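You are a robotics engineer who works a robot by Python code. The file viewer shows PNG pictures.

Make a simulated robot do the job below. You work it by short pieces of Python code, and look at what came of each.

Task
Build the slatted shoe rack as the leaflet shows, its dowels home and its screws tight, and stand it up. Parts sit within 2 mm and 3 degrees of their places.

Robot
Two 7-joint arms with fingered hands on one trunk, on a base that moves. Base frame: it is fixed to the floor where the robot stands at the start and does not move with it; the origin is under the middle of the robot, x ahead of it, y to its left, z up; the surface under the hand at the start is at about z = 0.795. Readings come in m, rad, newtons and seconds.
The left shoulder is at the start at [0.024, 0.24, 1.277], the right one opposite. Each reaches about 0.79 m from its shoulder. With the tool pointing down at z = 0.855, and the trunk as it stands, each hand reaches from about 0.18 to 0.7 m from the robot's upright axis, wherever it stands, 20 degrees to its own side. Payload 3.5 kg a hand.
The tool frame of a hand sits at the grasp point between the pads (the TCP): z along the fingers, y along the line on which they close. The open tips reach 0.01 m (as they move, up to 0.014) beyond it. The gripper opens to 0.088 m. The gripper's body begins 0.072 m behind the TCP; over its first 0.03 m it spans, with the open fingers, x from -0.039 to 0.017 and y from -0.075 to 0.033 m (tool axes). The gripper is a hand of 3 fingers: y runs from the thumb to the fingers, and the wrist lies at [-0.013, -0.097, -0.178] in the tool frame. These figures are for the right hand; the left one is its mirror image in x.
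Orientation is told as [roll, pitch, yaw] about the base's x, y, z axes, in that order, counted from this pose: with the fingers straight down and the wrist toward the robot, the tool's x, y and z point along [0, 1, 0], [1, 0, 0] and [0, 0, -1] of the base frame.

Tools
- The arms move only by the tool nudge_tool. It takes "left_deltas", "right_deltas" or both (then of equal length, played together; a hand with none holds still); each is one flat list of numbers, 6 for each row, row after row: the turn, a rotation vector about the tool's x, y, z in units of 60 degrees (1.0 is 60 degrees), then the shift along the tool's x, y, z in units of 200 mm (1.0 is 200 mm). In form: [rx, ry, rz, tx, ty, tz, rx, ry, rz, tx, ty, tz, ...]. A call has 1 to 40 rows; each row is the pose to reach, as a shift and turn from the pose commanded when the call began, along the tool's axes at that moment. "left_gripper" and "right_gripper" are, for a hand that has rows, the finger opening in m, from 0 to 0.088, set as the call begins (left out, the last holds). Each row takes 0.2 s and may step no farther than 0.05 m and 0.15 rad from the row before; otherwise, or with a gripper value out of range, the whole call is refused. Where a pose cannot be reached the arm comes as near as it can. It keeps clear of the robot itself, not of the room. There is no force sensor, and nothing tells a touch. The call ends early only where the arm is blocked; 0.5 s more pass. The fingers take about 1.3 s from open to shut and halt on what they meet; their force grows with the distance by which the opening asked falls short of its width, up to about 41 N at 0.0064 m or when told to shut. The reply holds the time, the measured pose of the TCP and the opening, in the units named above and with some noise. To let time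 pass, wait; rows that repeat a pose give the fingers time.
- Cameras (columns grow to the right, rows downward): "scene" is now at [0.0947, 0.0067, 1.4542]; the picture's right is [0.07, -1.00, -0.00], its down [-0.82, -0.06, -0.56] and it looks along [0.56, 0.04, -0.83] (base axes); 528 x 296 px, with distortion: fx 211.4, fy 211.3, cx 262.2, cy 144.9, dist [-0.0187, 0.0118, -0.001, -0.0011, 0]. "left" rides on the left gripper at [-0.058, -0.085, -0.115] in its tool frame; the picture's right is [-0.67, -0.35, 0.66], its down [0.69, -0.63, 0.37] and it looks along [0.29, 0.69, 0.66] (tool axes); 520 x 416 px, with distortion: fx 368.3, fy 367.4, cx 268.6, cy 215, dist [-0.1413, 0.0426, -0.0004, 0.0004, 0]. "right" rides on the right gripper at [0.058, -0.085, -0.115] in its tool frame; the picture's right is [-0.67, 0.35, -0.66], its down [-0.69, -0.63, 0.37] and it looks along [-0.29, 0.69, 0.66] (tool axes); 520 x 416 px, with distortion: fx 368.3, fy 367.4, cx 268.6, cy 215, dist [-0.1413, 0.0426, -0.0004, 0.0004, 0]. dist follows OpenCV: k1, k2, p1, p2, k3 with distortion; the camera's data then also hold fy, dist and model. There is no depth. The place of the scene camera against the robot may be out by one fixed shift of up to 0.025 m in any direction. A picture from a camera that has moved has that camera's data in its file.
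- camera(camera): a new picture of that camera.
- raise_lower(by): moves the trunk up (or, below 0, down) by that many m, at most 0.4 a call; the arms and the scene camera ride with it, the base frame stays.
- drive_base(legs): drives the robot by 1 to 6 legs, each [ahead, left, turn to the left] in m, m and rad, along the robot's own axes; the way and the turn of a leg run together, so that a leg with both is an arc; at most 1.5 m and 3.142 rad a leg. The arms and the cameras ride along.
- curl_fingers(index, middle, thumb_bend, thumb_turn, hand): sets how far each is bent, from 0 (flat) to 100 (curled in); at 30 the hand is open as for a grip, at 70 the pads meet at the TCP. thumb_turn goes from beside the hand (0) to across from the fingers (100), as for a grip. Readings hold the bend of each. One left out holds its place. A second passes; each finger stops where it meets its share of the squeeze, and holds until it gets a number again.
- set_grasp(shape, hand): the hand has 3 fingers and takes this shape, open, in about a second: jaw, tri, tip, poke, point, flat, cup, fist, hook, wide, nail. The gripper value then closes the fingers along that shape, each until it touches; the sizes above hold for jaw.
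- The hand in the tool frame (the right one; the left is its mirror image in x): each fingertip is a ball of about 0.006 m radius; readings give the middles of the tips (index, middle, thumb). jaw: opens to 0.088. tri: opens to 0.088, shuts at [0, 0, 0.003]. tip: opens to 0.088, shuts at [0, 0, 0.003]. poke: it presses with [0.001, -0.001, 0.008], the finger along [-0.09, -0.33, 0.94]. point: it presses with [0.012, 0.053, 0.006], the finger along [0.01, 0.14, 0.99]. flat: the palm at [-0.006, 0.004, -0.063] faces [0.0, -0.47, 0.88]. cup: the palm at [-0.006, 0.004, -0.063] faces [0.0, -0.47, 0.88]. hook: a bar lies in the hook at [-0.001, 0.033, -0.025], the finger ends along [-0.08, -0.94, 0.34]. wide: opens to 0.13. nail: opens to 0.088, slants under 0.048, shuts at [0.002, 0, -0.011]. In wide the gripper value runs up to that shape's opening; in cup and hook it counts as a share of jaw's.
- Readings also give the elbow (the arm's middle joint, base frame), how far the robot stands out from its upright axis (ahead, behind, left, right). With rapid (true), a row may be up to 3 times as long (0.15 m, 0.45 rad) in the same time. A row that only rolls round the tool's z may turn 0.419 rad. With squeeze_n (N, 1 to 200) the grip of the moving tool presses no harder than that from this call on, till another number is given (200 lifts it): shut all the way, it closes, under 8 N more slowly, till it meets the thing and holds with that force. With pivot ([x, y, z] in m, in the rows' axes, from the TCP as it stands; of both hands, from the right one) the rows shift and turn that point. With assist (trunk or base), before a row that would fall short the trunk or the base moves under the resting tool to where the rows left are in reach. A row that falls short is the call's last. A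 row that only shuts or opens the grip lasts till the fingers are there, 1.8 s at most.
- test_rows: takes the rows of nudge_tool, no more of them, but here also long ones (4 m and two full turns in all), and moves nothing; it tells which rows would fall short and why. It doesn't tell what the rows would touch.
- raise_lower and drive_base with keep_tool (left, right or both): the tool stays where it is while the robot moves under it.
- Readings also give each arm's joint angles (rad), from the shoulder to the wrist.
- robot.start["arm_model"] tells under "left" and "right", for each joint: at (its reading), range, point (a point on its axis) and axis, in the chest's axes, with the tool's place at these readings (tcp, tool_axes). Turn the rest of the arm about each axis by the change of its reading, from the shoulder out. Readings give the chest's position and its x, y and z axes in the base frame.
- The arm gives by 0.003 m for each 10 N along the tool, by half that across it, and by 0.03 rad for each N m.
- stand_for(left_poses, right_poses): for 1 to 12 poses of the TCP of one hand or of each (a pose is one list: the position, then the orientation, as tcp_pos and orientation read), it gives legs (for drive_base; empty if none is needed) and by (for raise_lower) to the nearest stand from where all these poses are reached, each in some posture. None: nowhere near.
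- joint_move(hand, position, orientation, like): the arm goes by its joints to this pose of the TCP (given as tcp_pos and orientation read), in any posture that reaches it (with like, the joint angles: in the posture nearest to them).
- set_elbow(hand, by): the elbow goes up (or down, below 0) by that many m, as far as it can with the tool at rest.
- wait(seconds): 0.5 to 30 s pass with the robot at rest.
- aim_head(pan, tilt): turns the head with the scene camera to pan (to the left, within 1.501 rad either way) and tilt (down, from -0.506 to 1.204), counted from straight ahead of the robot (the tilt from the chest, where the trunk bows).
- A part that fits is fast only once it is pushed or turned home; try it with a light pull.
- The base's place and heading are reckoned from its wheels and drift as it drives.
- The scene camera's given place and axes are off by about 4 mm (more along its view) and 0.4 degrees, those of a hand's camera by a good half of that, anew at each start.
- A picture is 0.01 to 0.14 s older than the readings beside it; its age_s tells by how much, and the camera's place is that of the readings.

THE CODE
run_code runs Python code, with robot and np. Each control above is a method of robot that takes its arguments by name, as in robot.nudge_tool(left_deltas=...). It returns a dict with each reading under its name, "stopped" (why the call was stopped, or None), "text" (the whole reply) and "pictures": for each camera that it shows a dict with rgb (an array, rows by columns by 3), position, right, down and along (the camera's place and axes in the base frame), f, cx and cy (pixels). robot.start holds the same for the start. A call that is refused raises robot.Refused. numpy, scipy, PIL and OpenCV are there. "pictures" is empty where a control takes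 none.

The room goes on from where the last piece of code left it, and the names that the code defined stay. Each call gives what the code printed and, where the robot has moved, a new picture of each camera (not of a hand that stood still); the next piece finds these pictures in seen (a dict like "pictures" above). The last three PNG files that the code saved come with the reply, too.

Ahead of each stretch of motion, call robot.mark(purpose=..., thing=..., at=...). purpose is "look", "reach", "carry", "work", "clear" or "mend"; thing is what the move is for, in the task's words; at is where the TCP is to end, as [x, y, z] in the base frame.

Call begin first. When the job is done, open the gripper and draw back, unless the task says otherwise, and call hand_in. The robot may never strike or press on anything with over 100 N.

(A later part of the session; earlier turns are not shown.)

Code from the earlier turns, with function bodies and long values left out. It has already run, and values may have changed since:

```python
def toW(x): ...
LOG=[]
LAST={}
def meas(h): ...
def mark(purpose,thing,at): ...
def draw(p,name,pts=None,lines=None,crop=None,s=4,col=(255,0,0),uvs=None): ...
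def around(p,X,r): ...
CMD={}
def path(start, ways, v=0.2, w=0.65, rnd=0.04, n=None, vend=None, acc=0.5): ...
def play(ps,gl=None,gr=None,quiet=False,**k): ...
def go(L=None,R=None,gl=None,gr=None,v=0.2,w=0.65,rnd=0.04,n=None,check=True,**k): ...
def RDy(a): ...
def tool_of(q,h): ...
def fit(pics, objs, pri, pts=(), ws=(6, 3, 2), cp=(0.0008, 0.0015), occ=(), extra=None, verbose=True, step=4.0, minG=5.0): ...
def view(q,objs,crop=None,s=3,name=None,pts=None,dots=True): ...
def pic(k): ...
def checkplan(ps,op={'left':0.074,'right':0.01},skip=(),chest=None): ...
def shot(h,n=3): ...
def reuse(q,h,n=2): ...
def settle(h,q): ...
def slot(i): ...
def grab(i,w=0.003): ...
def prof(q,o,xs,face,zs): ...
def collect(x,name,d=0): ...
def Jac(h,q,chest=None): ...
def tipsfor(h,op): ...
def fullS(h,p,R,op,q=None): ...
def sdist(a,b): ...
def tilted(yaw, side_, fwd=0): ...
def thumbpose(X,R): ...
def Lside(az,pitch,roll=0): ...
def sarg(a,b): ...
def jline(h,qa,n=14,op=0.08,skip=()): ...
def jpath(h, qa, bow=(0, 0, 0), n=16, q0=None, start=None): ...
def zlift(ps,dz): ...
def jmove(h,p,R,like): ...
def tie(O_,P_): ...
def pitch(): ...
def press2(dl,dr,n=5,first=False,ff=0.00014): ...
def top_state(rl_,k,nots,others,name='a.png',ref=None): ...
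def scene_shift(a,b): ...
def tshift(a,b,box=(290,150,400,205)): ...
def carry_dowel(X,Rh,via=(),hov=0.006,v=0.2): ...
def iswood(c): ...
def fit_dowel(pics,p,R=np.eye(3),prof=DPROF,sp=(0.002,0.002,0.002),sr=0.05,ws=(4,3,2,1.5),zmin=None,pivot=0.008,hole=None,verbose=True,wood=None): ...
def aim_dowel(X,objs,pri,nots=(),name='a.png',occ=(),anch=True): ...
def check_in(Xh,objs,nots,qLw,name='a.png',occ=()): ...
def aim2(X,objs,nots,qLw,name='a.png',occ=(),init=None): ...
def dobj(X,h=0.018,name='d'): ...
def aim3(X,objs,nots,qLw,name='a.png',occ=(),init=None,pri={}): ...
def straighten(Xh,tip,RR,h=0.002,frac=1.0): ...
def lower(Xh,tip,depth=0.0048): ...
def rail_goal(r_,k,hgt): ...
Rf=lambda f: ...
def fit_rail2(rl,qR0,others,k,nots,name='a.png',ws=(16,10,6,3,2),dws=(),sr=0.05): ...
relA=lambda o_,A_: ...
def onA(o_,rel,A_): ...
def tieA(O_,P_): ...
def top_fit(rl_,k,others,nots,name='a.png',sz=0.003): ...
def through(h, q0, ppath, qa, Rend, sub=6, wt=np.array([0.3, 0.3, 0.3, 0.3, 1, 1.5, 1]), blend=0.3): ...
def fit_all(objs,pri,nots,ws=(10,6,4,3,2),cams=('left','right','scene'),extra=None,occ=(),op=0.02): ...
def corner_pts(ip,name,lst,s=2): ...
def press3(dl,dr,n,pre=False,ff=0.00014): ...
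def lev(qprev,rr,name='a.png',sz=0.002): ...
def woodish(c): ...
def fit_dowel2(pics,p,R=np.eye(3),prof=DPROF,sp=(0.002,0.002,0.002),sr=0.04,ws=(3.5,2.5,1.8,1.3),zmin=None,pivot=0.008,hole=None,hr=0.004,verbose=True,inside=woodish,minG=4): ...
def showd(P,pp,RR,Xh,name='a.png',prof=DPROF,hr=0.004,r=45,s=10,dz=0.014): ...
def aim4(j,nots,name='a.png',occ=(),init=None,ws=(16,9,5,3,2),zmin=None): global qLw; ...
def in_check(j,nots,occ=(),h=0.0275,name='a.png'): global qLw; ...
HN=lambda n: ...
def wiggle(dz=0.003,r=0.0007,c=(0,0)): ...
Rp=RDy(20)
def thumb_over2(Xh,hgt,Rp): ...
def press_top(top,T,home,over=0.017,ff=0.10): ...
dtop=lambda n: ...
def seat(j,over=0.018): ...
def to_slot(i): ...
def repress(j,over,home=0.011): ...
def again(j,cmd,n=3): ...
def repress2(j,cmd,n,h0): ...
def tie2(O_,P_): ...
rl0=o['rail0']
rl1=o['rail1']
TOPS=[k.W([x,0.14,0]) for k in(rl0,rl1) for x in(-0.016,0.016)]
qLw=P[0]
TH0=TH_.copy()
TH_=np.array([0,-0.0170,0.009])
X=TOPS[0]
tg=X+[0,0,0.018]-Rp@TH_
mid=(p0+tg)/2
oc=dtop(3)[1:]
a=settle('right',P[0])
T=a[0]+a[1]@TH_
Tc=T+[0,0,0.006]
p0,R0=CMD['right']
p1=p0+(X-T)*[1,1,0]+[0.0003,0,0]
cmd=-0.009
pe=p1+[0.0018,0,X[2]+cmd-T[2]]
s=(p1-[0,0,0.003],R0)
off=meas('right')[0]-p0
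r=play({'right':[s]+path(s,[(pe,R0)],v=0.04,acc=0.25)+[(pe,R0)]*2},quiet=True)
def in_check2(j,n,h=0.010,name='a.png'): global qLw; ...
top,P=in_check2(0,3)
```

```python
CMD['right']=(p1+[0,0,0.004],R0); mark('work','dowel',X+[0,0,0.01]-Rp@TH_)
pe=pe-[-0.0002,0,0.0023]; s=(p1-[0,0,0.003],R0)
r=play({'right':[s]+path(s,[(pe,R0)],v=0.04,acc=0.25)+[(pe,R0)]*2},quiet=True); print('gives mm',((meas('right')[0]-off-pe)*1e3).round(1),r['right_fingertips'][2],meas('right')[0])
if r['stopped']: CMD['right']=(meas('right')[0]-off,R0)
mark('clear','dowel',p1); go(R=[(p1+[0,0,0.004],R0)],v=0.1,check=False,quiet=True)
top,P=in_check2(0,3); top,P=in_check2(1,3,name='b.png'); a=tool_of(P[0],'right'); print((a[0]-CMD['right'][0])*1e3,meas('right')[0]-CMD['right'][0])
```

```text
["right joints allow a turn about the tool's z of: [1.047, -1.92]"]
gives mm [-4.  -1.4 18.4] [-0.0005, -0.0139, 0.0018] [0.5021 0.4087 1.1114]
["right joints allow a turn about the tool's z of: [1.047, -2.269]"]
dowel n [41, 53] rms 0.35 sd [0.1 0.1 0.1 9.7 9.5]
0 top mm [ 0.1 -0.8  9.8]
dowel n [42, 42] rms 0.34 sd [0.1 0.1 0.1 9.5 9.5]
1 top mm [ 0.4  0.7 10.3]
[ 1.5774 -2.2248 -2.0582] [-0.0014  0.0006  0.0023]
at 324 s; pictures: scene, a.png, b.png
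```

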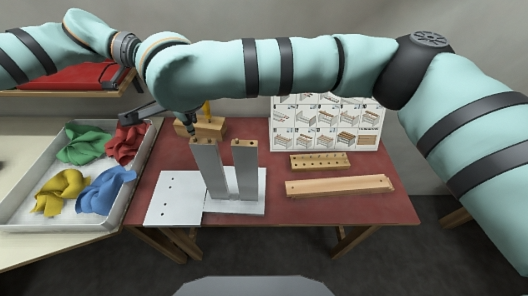

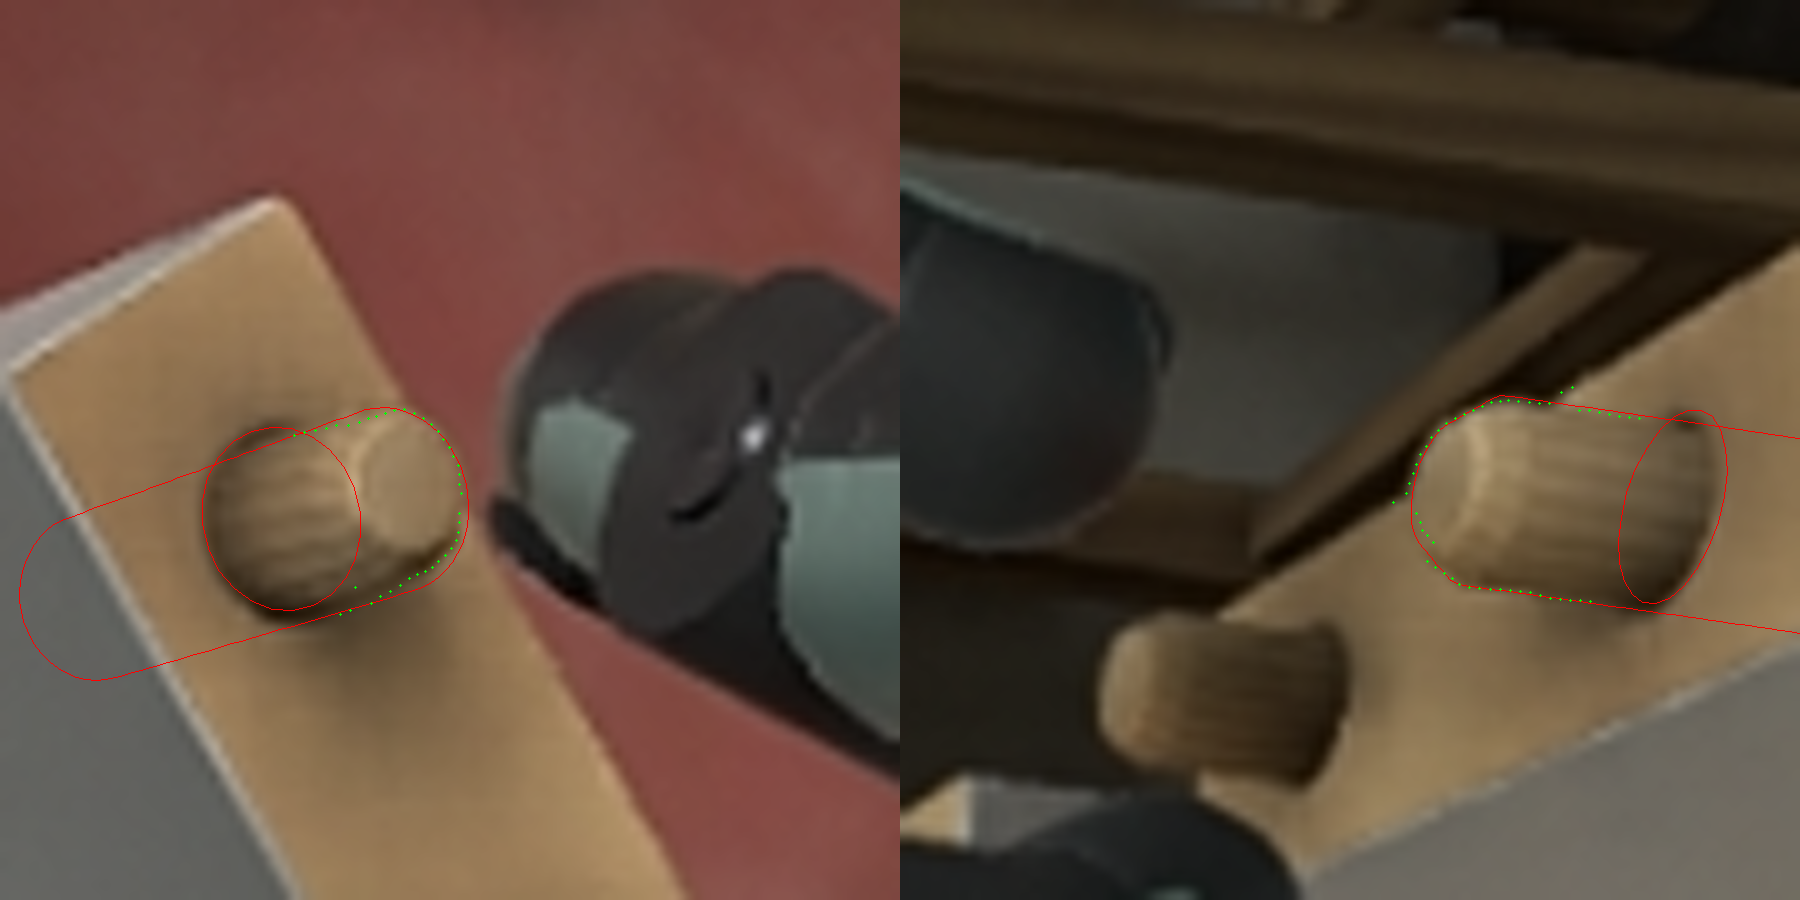

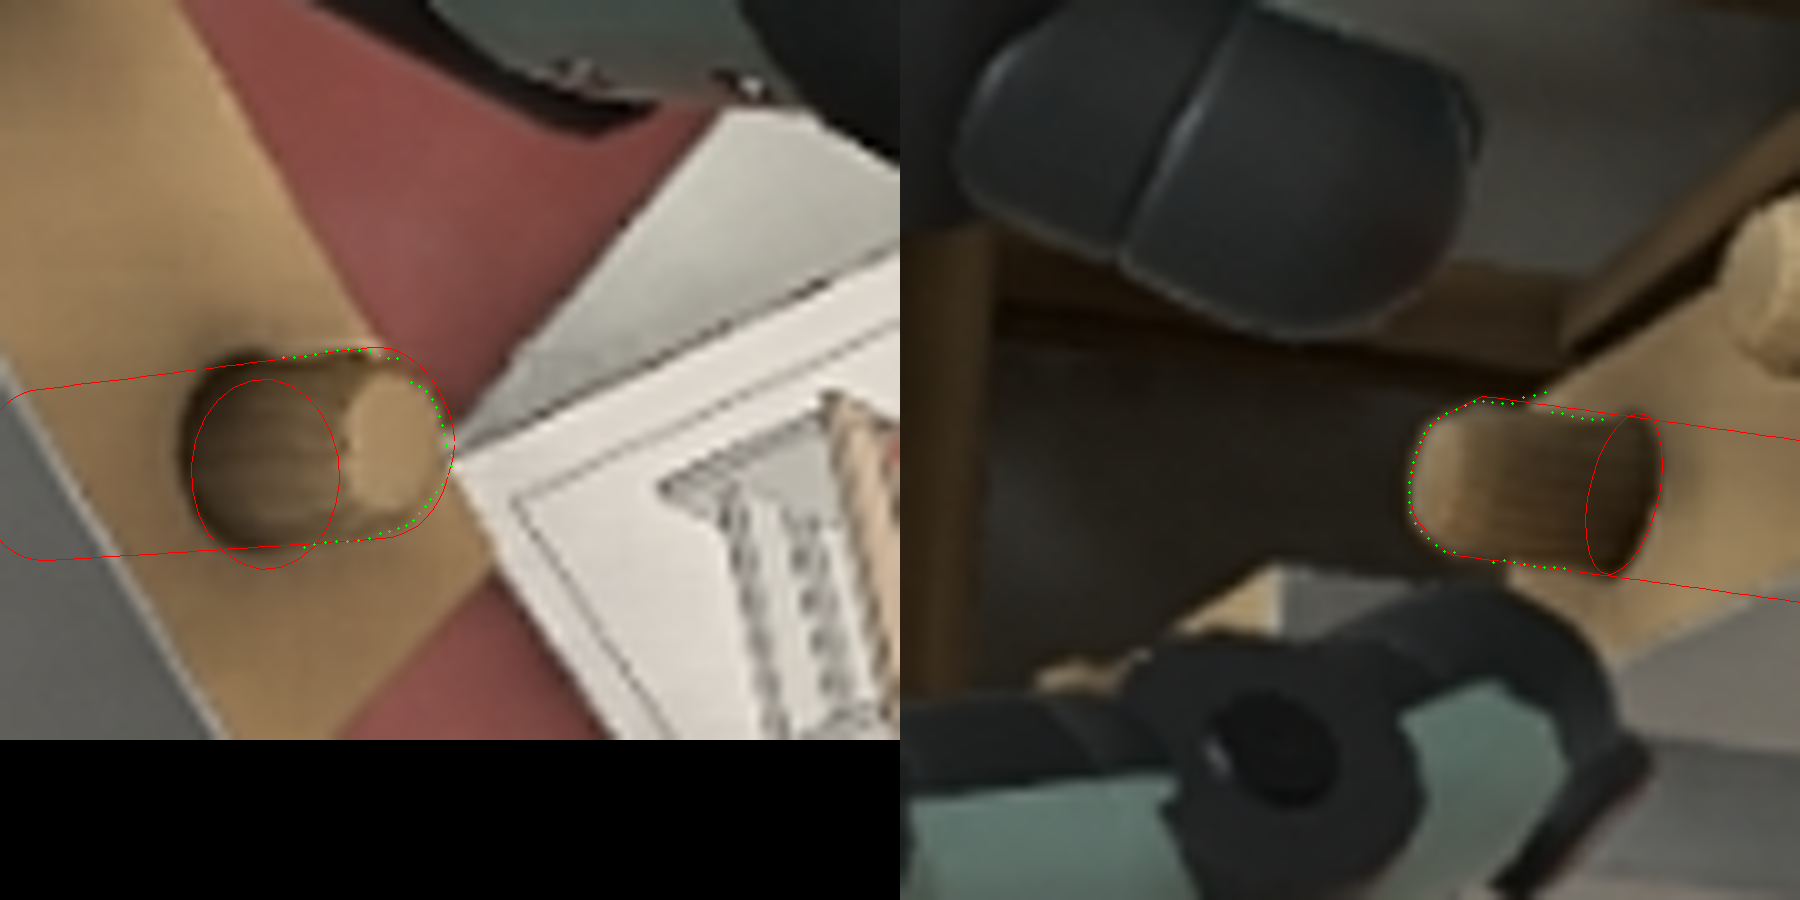

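```python
print(slot(6),slot(5))
x=to_slot(6)
```

```text
[ 0.6153 -0.0479  0.8215] [ 0.6135 -0.0179  0.8215]
right ik err 0.0002 max dq [0.1  0.13 0.03 0.14 0.09 0.13 0.11] end [ 0.79  1.01 -1.22  1.37  0.99 -0.6   0.85] [(4, 'ot'), (8, 'ot'), (36, 'ot'), (34, 'ra'), (36, 'ra'), (65, 'ra'), (97, 'ra'), (122, 'ra'), (124, 'ra'), (138, 'ra'), (137, 'ho'), (106, 'ho'), (75, 'ho'), (40, 'ho'), (16, 'ho'), (8, 'ho')]
every row is in reach
right n 16 at [ 0.6151 -0.0459  0.8521] err mm [ 2.3  1.9 -1.9] rot [ 0.005 -0.     0.007] grip 0.019 q [ 0.78  1.   -1.2   1.37  1.   -0.6   0.83]
["right joints allow a turn about the tool's z of: [2.094, 0.0]"]
n 137 rms px 0.14
  holder p [0.6246 0.0438 0.808 ] z-axis [0. 0. 1.] x-axis [0.9981 0.0613 0.    ] dim [ 60.1 209.9  27. ] | d [-0.2  0.9  0.   0.   0.   0.1] sd [0.2 1.  0.  0.  0.  2.  0.  0.  0. ]
  cam right [-1.1  0.6  1.7 -0.9 -1.  -0.6]
right true-cmd mm [ 0.3  0.6 -3.6] mrad [ 6.9 -1.   8.8]
at 329 s; pictures: scene, right, b.png
```

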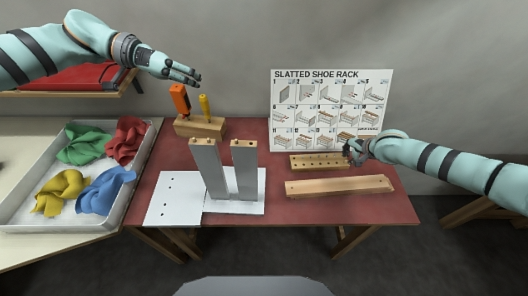

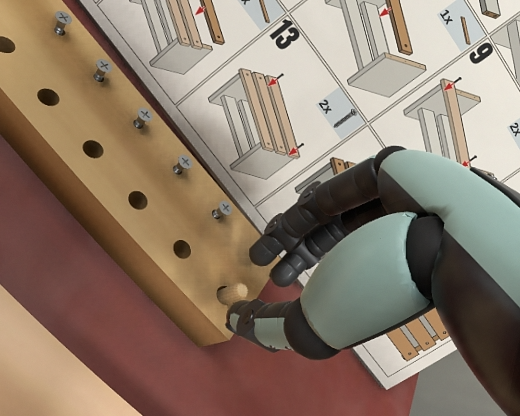

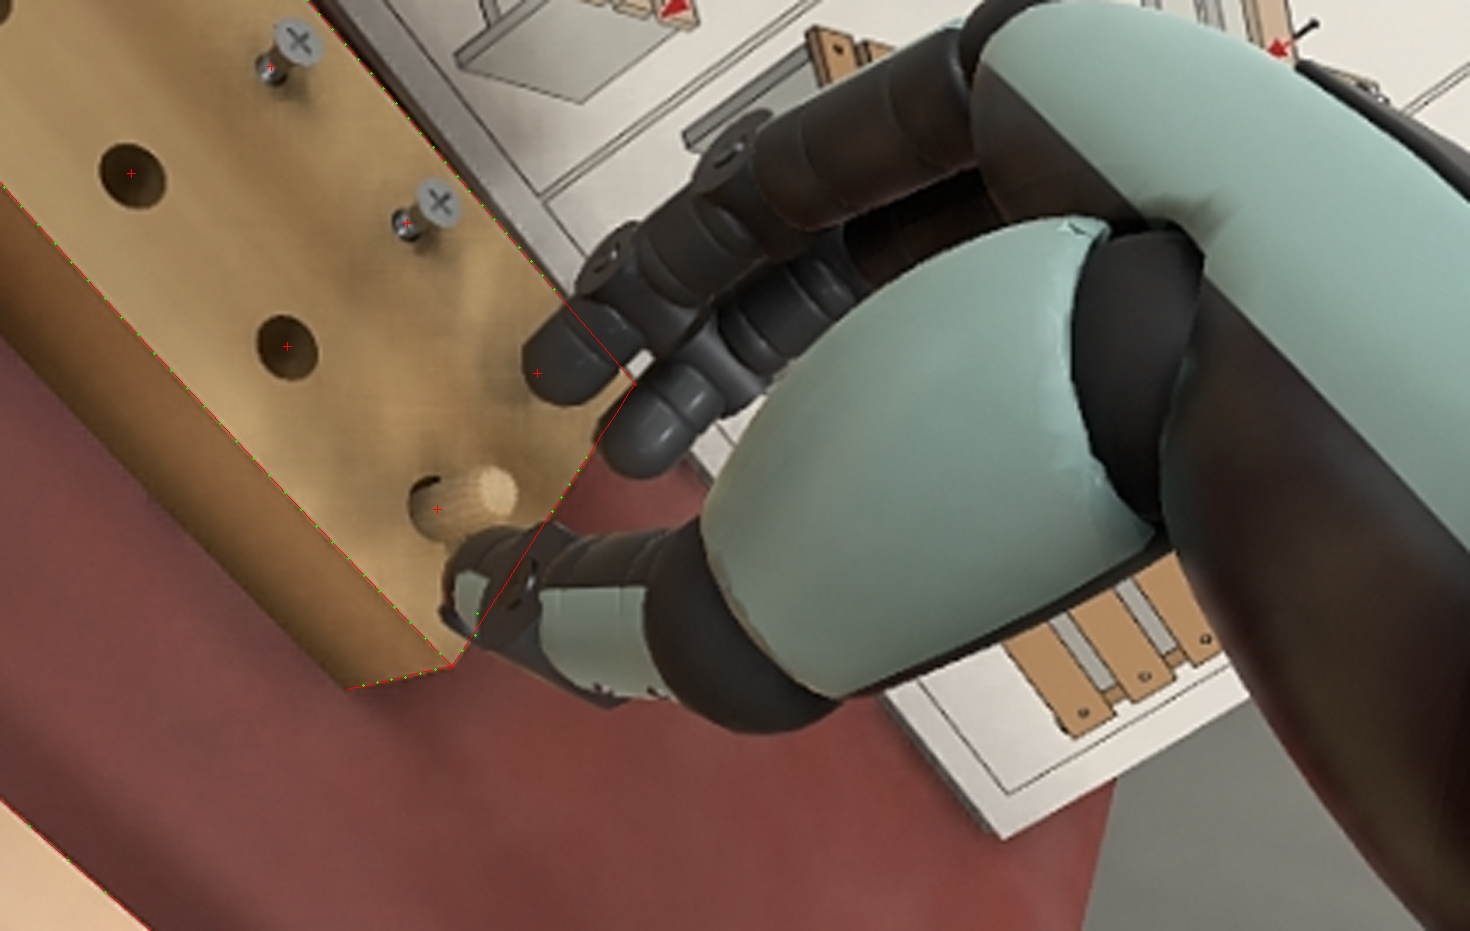

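```python
TH_=TH0.copy()
r=grab(6)
q=shot('right',2); draw(q,'b.png',crop=(170,230,330,370),s=6)
print(LAST['right_grip_width'])
```

```text
["right joints allow a turn about the tool's z of: [2.094, 0.0]"]
right n 1 at [ 0.6143 -0.0419  0.8337] err mm [1.7 3.5 1.7] rot [ 0.005 -0.     0.007] grip 0.0041 q [ 0.76  0.96 -1.2   1.31  0.96 -0.57  0.82]
["right joints allow a turn about the tool's z of: [2.094, 0.0]"]
[[0.0057, 0.0071, 0.0035], [-0.0092, 0.0071, 0.0033], [-0.0001, -0.0076, 0.002]]
0.0041
at 331 s; pictures: scene, right, b.png
```

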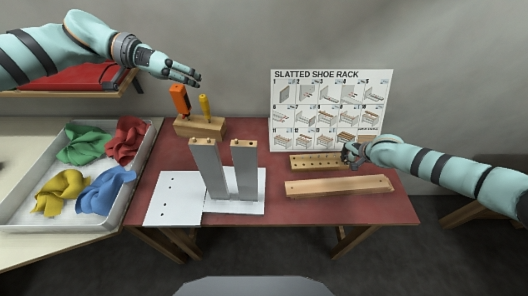

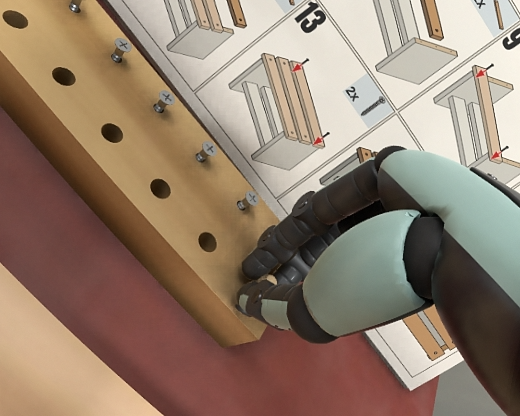

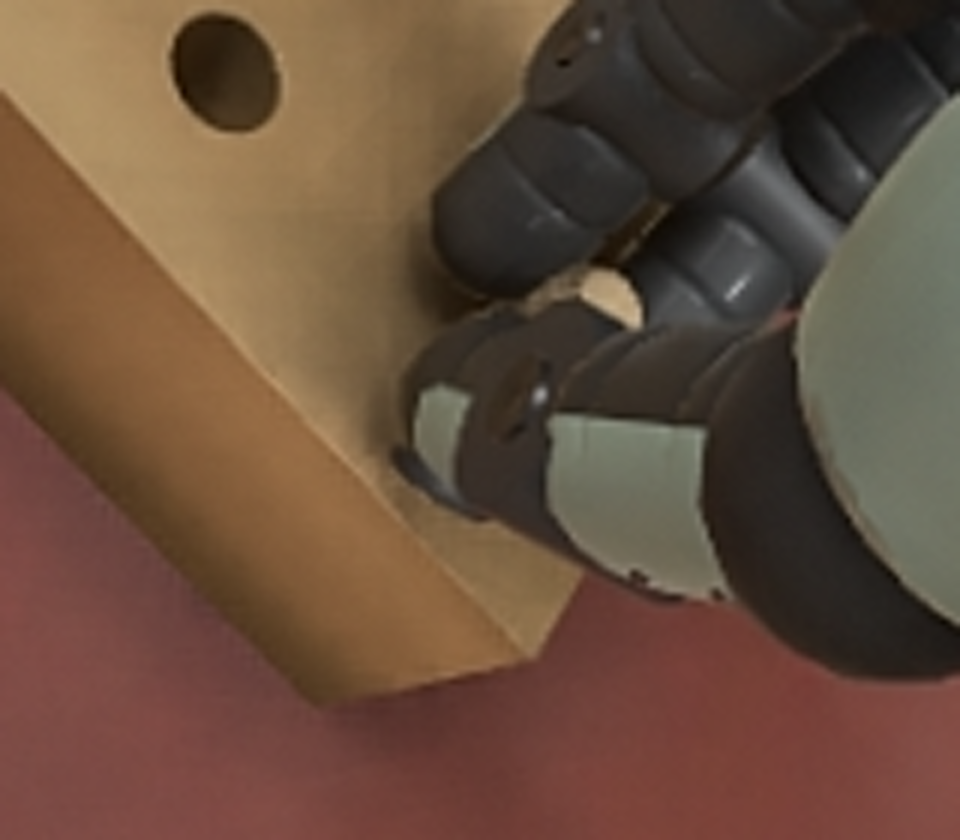

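```python
X=TOPS[3]; Rh=RDy(20)
ps=carry_dowel(X+[0,0.002,0],Rh=Rh,via=[((0.535,0.13,1.11),RDy(16)),((0.497,0.22,1.16),Rh)],hov=0.006,v=0.22)
checkplan(ps,op={'left':0.004,'right':0.004}); play(ps)
Xh,tip,RR,o,P,ti=aim4(3,HN(3),occ=dtop(3))
```

```text
right ik err 0.0002 max dq [0.09 0.13 0.04 0.15 0.09 0.12 0.11] end [ 1.49  0.66 -1.24  2.1   1.49 -1.76  1.96] [(-11, 'ho'), (-5, 'ho'), (3, 'ho'), (12, 'ho'), (22, 'ho'), (48, 'ho'), (79, 'ho'), (111, 'ho'), (142, 'ho'), (156, 'ra'), (147, 'ra'), (148, 'ra'), (130, 'ra'), (100, 'ra'), (77, 'ra'), (60, 'ra'), (52, 'ra'), (31, 'ra'), (22, 'ra')]
every row is in reach
right n 19 at [0.4803 0.2812 1.1288] err mm [-0.3 -3.7  5.1] rot [ 0.005 -0.     0.003] grip 0.0039 q [ 1.53  0.7  -1.26  2.13  1.51 -1.73  1.96]
["right joints allow a turn about the tool's z of: [1.396, -2.443]"]
right true-cmd mm [ 0.6 -1.4  3.7] mrad [ 4.   3.1 -5.2]
dowel n [54, 48] rms 0.25 sd [0.1 0.1 0.1 6.2 6.1]
to hole mm [ 2.11  0.14 -9.38] axis [0.0894 0.0307 0.9955] tip in tool [-0.0023 -0.0012  0.0258]
at 336 s; pictures: scene, right, a.png
```

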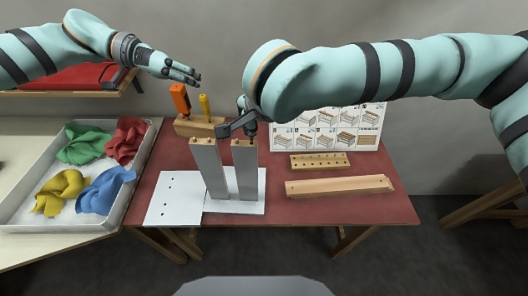

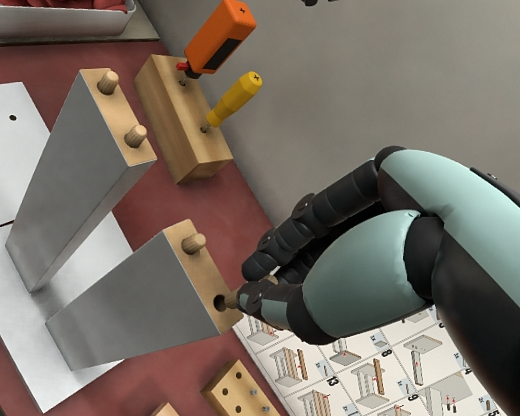

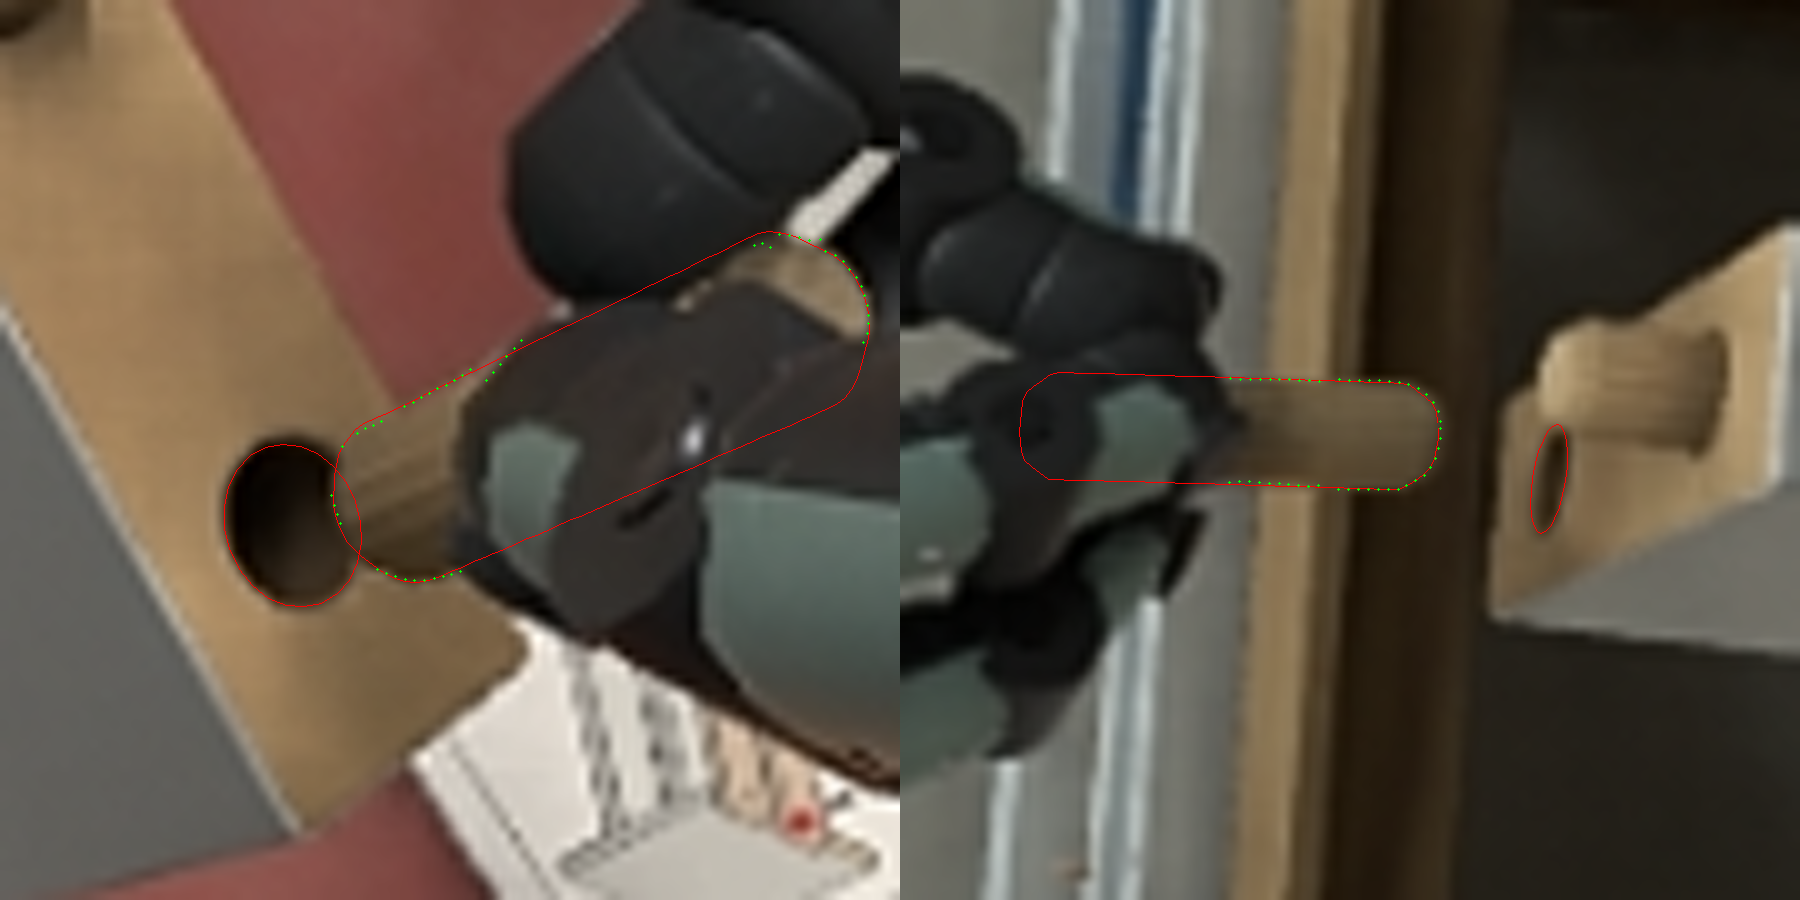

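```python
straighten(Xh,tip,RR,0.003,0.9)
Xh,tip,RR,o,P,ti=aim4(3,HN(3),occ=dtop(3),init=ti)
```

```text
["right joints allow a turn about the tool's z of: [0.698, -2.618]"]
right true-cmd mm [-0.7  1.3  0.1] mrad [ 4.3  1.4 -5.8]
dowel n [61, 48] rms 0.28 sd [0.1 0.1 0.1 6.6 5.8]
to hole mm [ 0.82 -1.33 -3.24] axis [0.0082 0.0051 1.    ] tip in tool [-0.0022 -0.0013  0.0257]
at 337 s; pictures: scene, right, a.png
```

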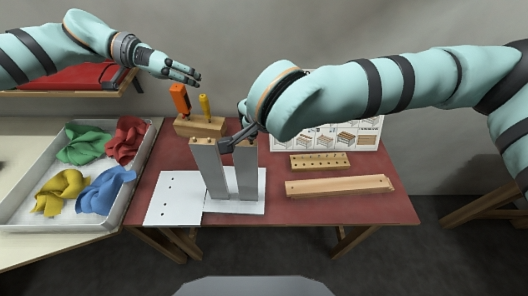

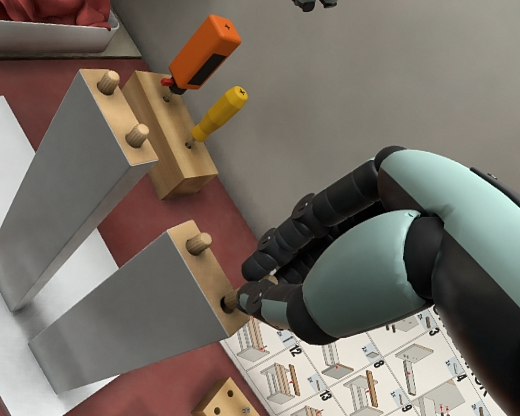

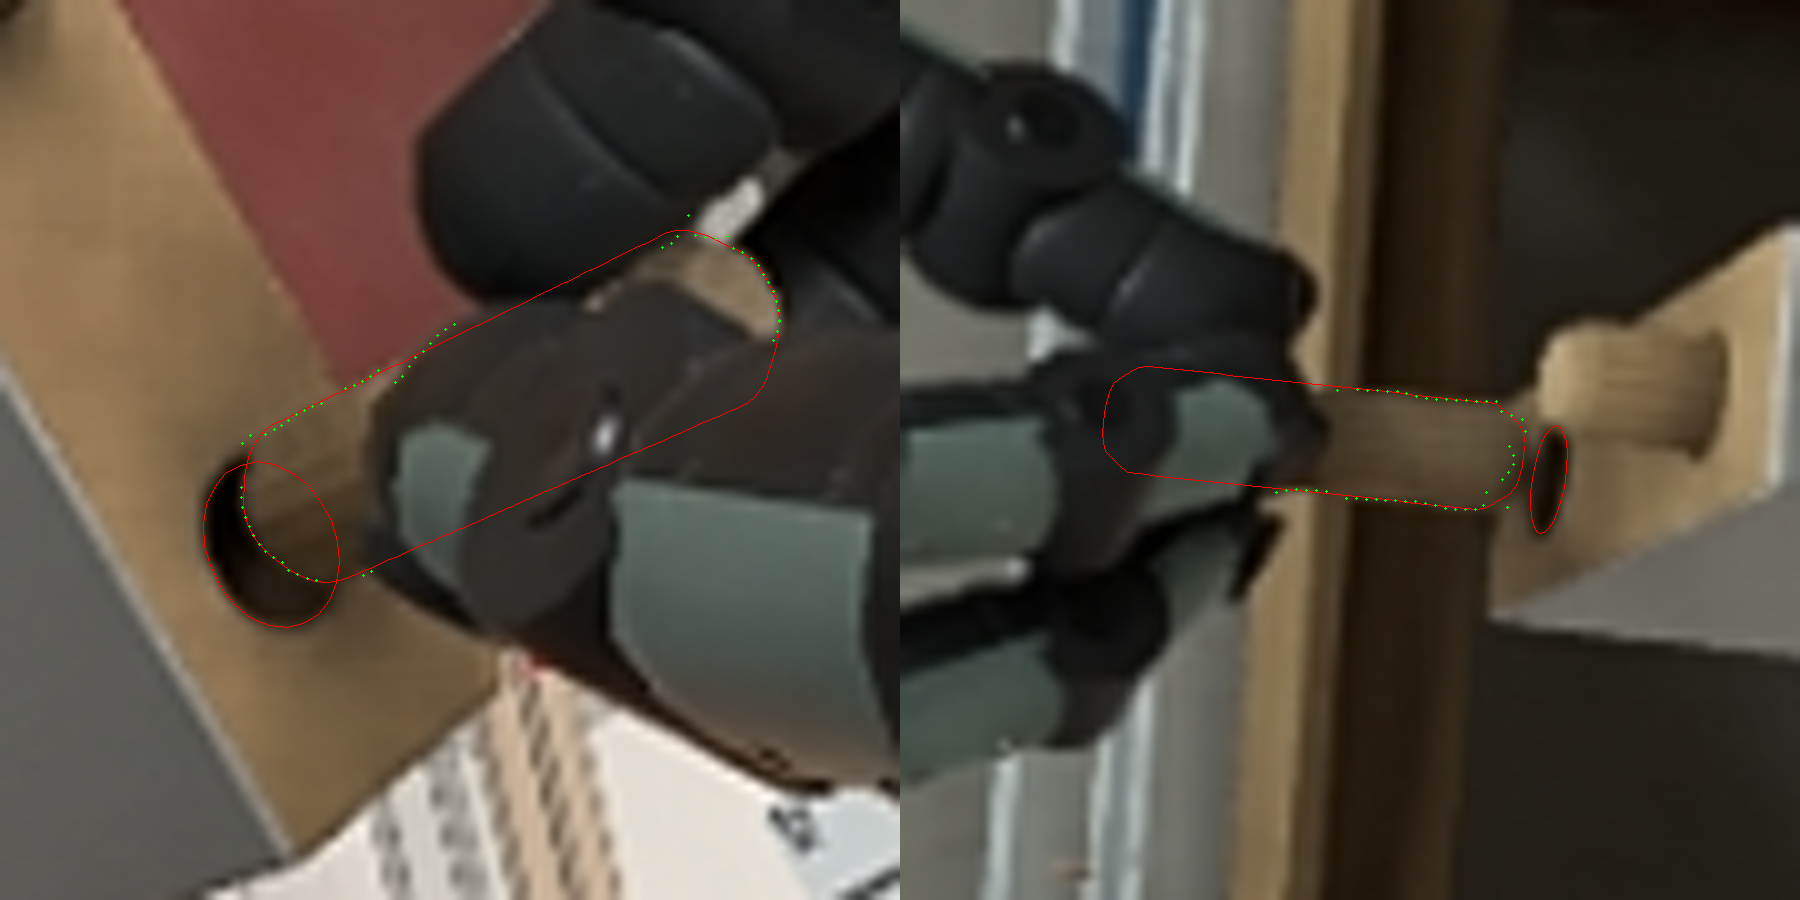

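```python
lower(Xh,tip,0.0048)
top,P=in_check(3,HN(4),occ=dtop(3))
```

```text
["right joints allow a turn about the tool's z of: [0.698, -2.793]"]
dowel n [36, 28] rms 0.29 sd [ 0.3  0.1  0.3  9.5 21.6]
top mm [ 0.6  0.2 27.4] foot [0.1 0.7 0. ] [ 0.018  -0.0154  0.9997]
at 338 s; pictures: scene, right, a.png
```

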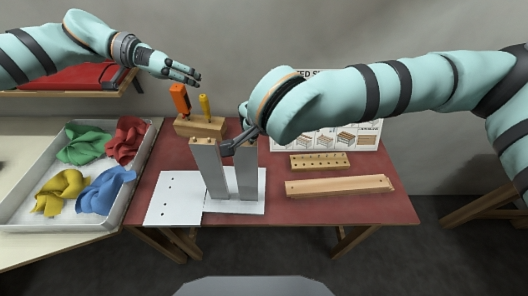

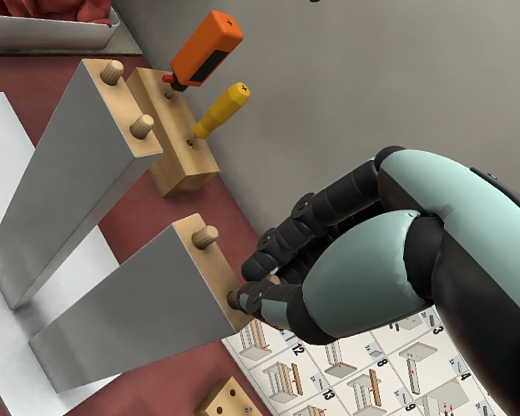

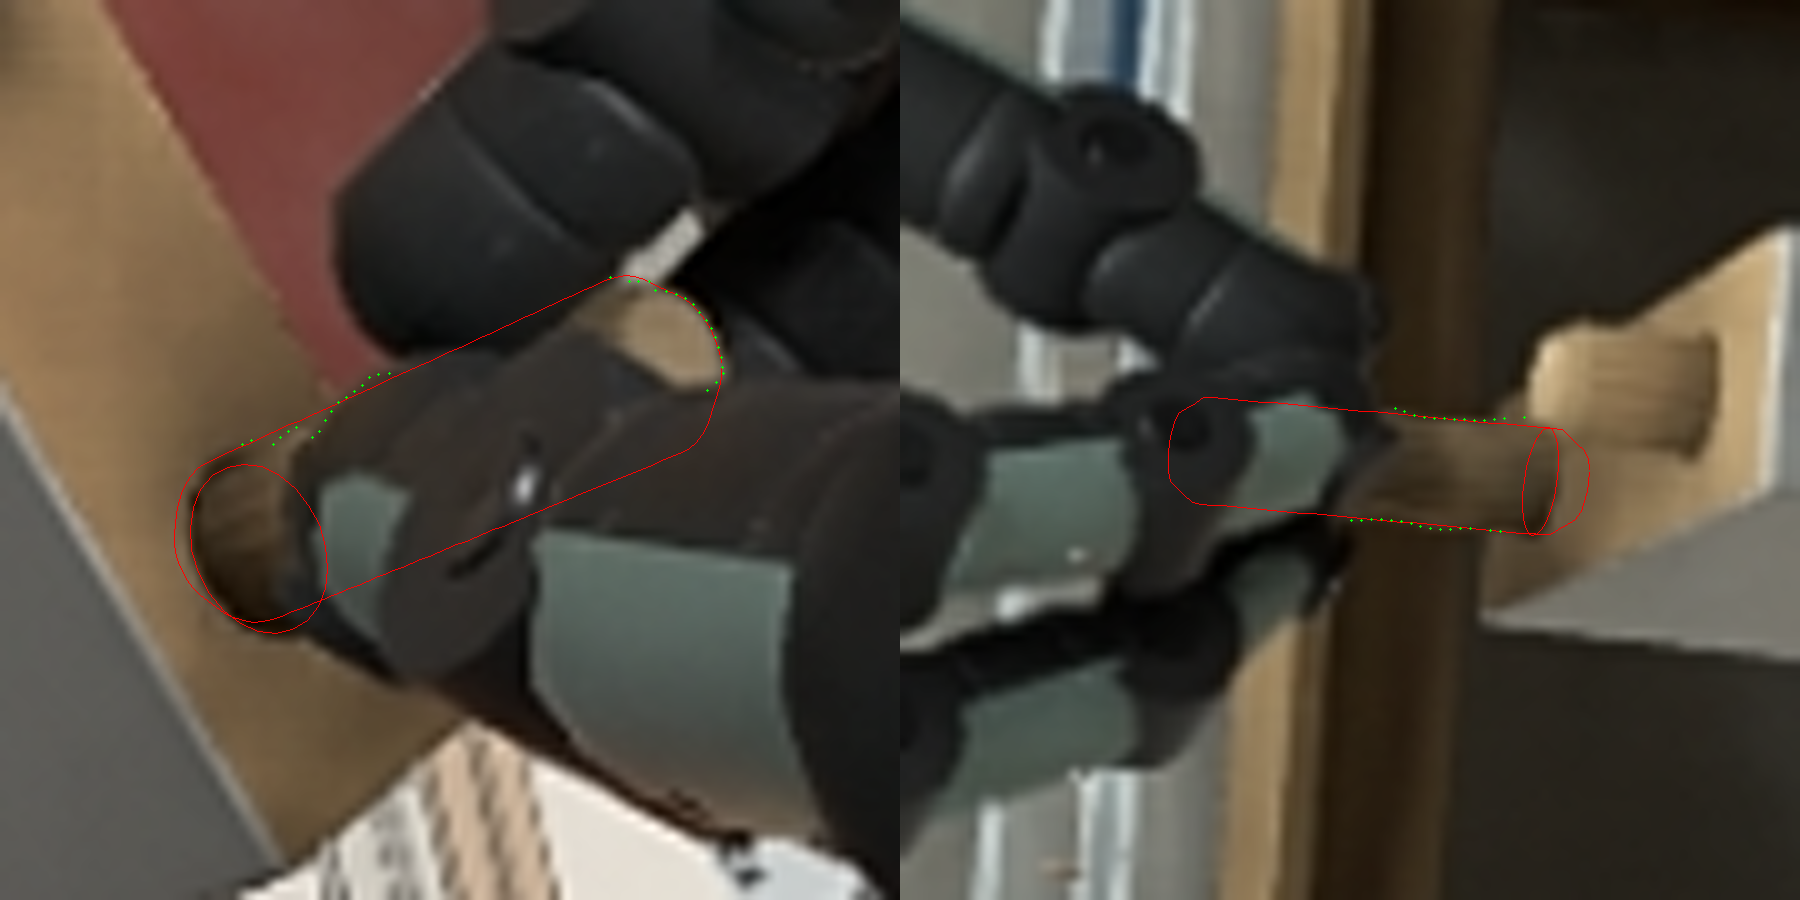

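```python
settle('right',P[0])
top,P=seat(3,0.022)
print(LAST['right_fingertips'])
```

```text
right true-cmd mm [-0.3  0.5  1.6] mrad [ 4.2  0.5 -6.2]
["right joints allow a turn about the tool's z of: [1.396, -2.443]"]
dowel n [67, 67] rms 0.30 sd [0.1 0.  0.1 6.5 8.7]
top mm [ 0.4  0.2 25.3] foot [0.2 0.3 0. ] [ 0.0111 -0.0049  0.9999]
right true-cmd mm [ 0.2 -0.1 -1.8] mrad [ 4.  -1.8 -5.7]
thumb-top [-0.3 -0.2  4.3]
["right joints allow a turn about the tool's z of: [0.873, -2.618]"]
gives mm [-3.9  0.  18.2] [-0.0009, -0.0134, 0.0018]
["right joints allow a turn about the tool's z of: [1.396, -2.443]"]
dowel n [42, 29] rms 0.32 sd [ 0.1  0.1  0.1 26.9 29.9]
top mm [ 0.3  0.2 10. ] foot [ 0.1 -0.1  0. ] [0.0199 0.0259 0.9995]
[[0.005, 0.0143, 0.0032], [-0.0096, 0.0135, 0.003], [-0.0002, -0.0156, 0.0031]]
at 345 s; pictures: scene, right, b.png, a.png
```

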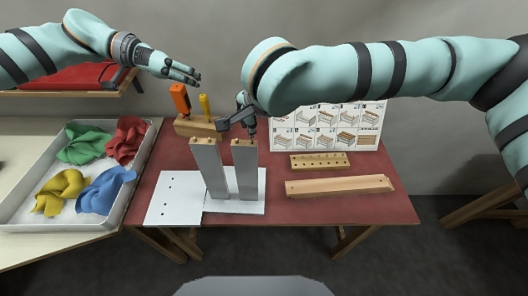

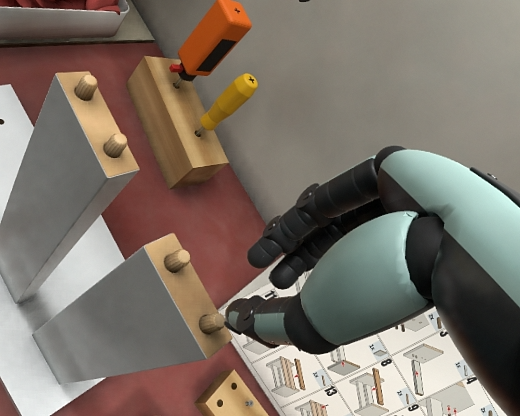

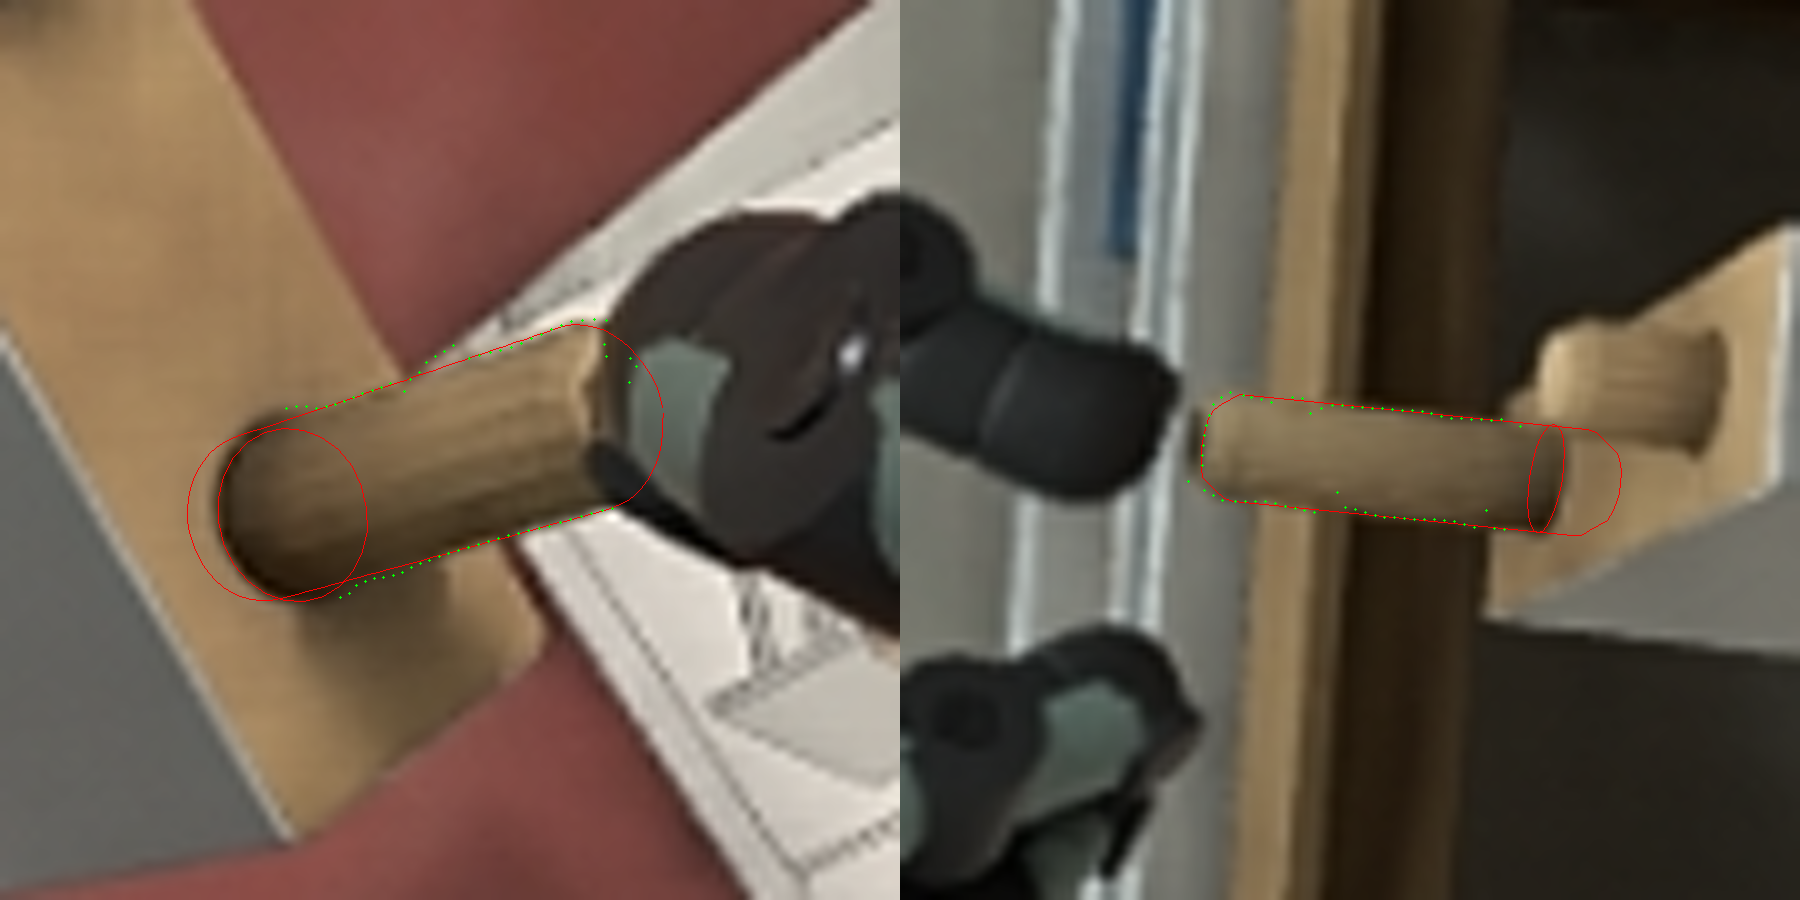

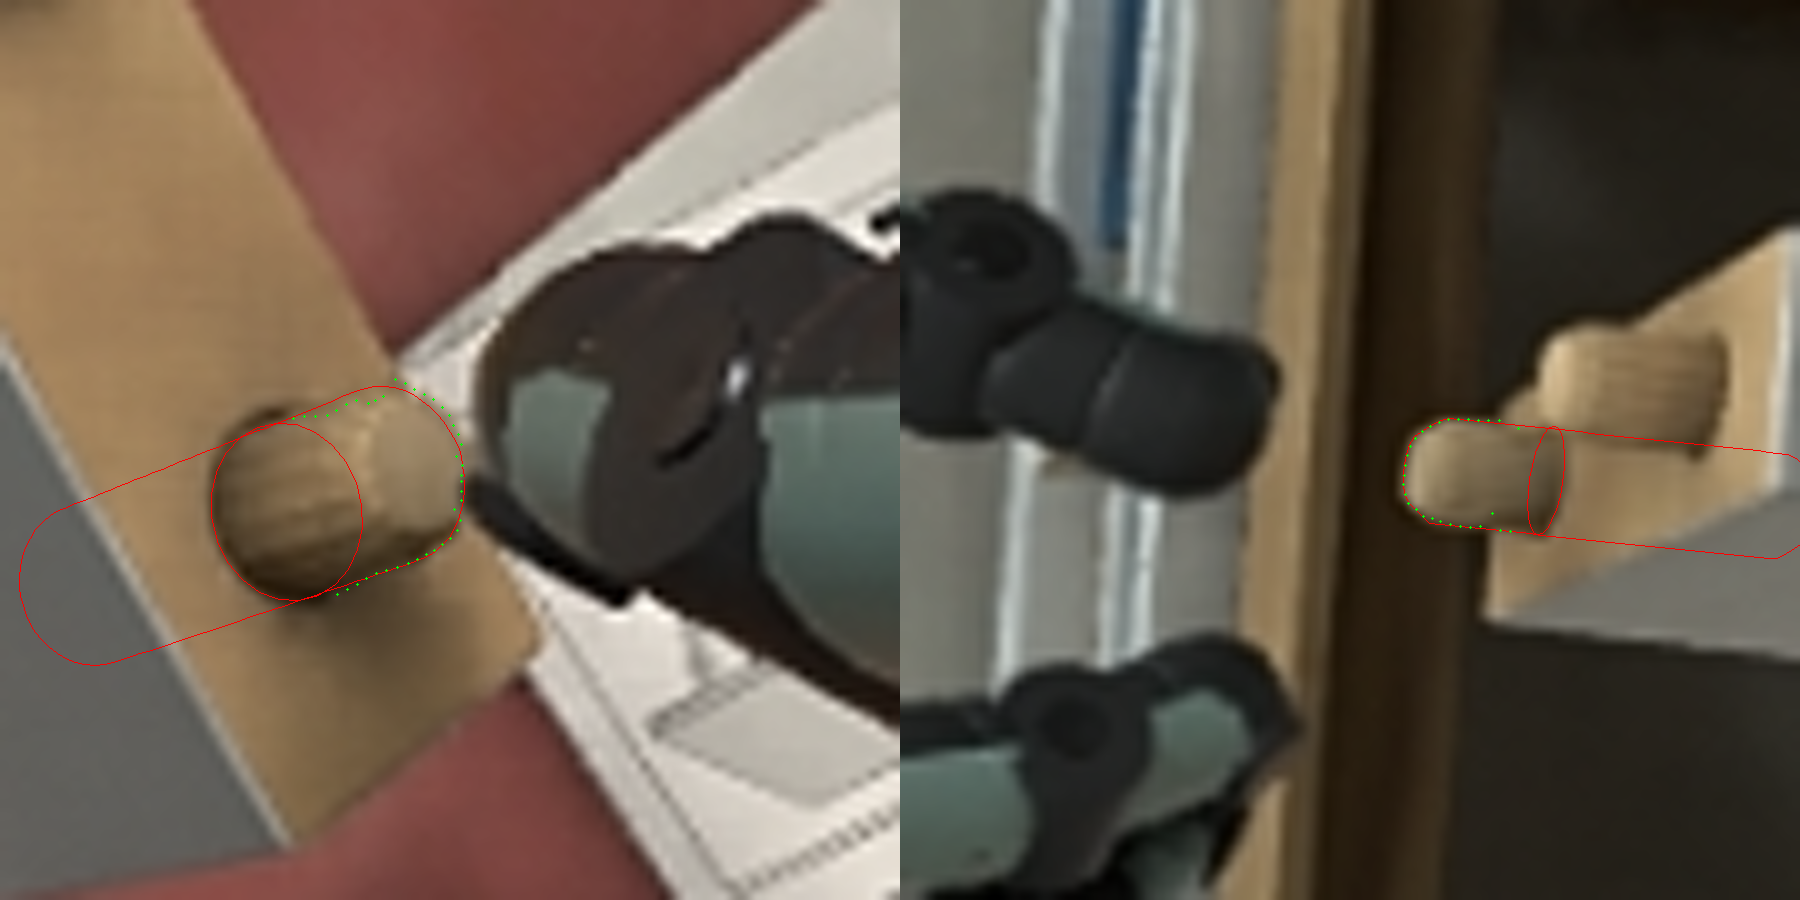

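```python
for j in (0,1,3,2): top,P=in_check2(j,4,name='a.png')
a=settle('right',P[0])
```

```text
dowel n [42, 54] rms 0.32 sd [0.1 0.1 0.1 9.6 9.1]
0 top mm [ 0.2 -0.  10.1]
dowel n [42, 44] rms 0.31 sd [0.1 0.1 0.1 9.6 9.5]
1 top mm [0.3 0.5 9.9]
dowel n [42, 29] rms 0.31 sd [0.1 0.1 0.1 9.7 9.7]
3 top mm [ 0.2  0.1 10. ]
dowel n [43, 35] rms 0.32 sd [0.1 0.1 0.1 9.5 9.7]
2 top mm [ 0.2 -0.1 10.7]
right true-cmd mm [-0.8  0.5  0.9] mrad [ 6.  -2.3 -4.7]
at 345 s; pictures: a.png
```

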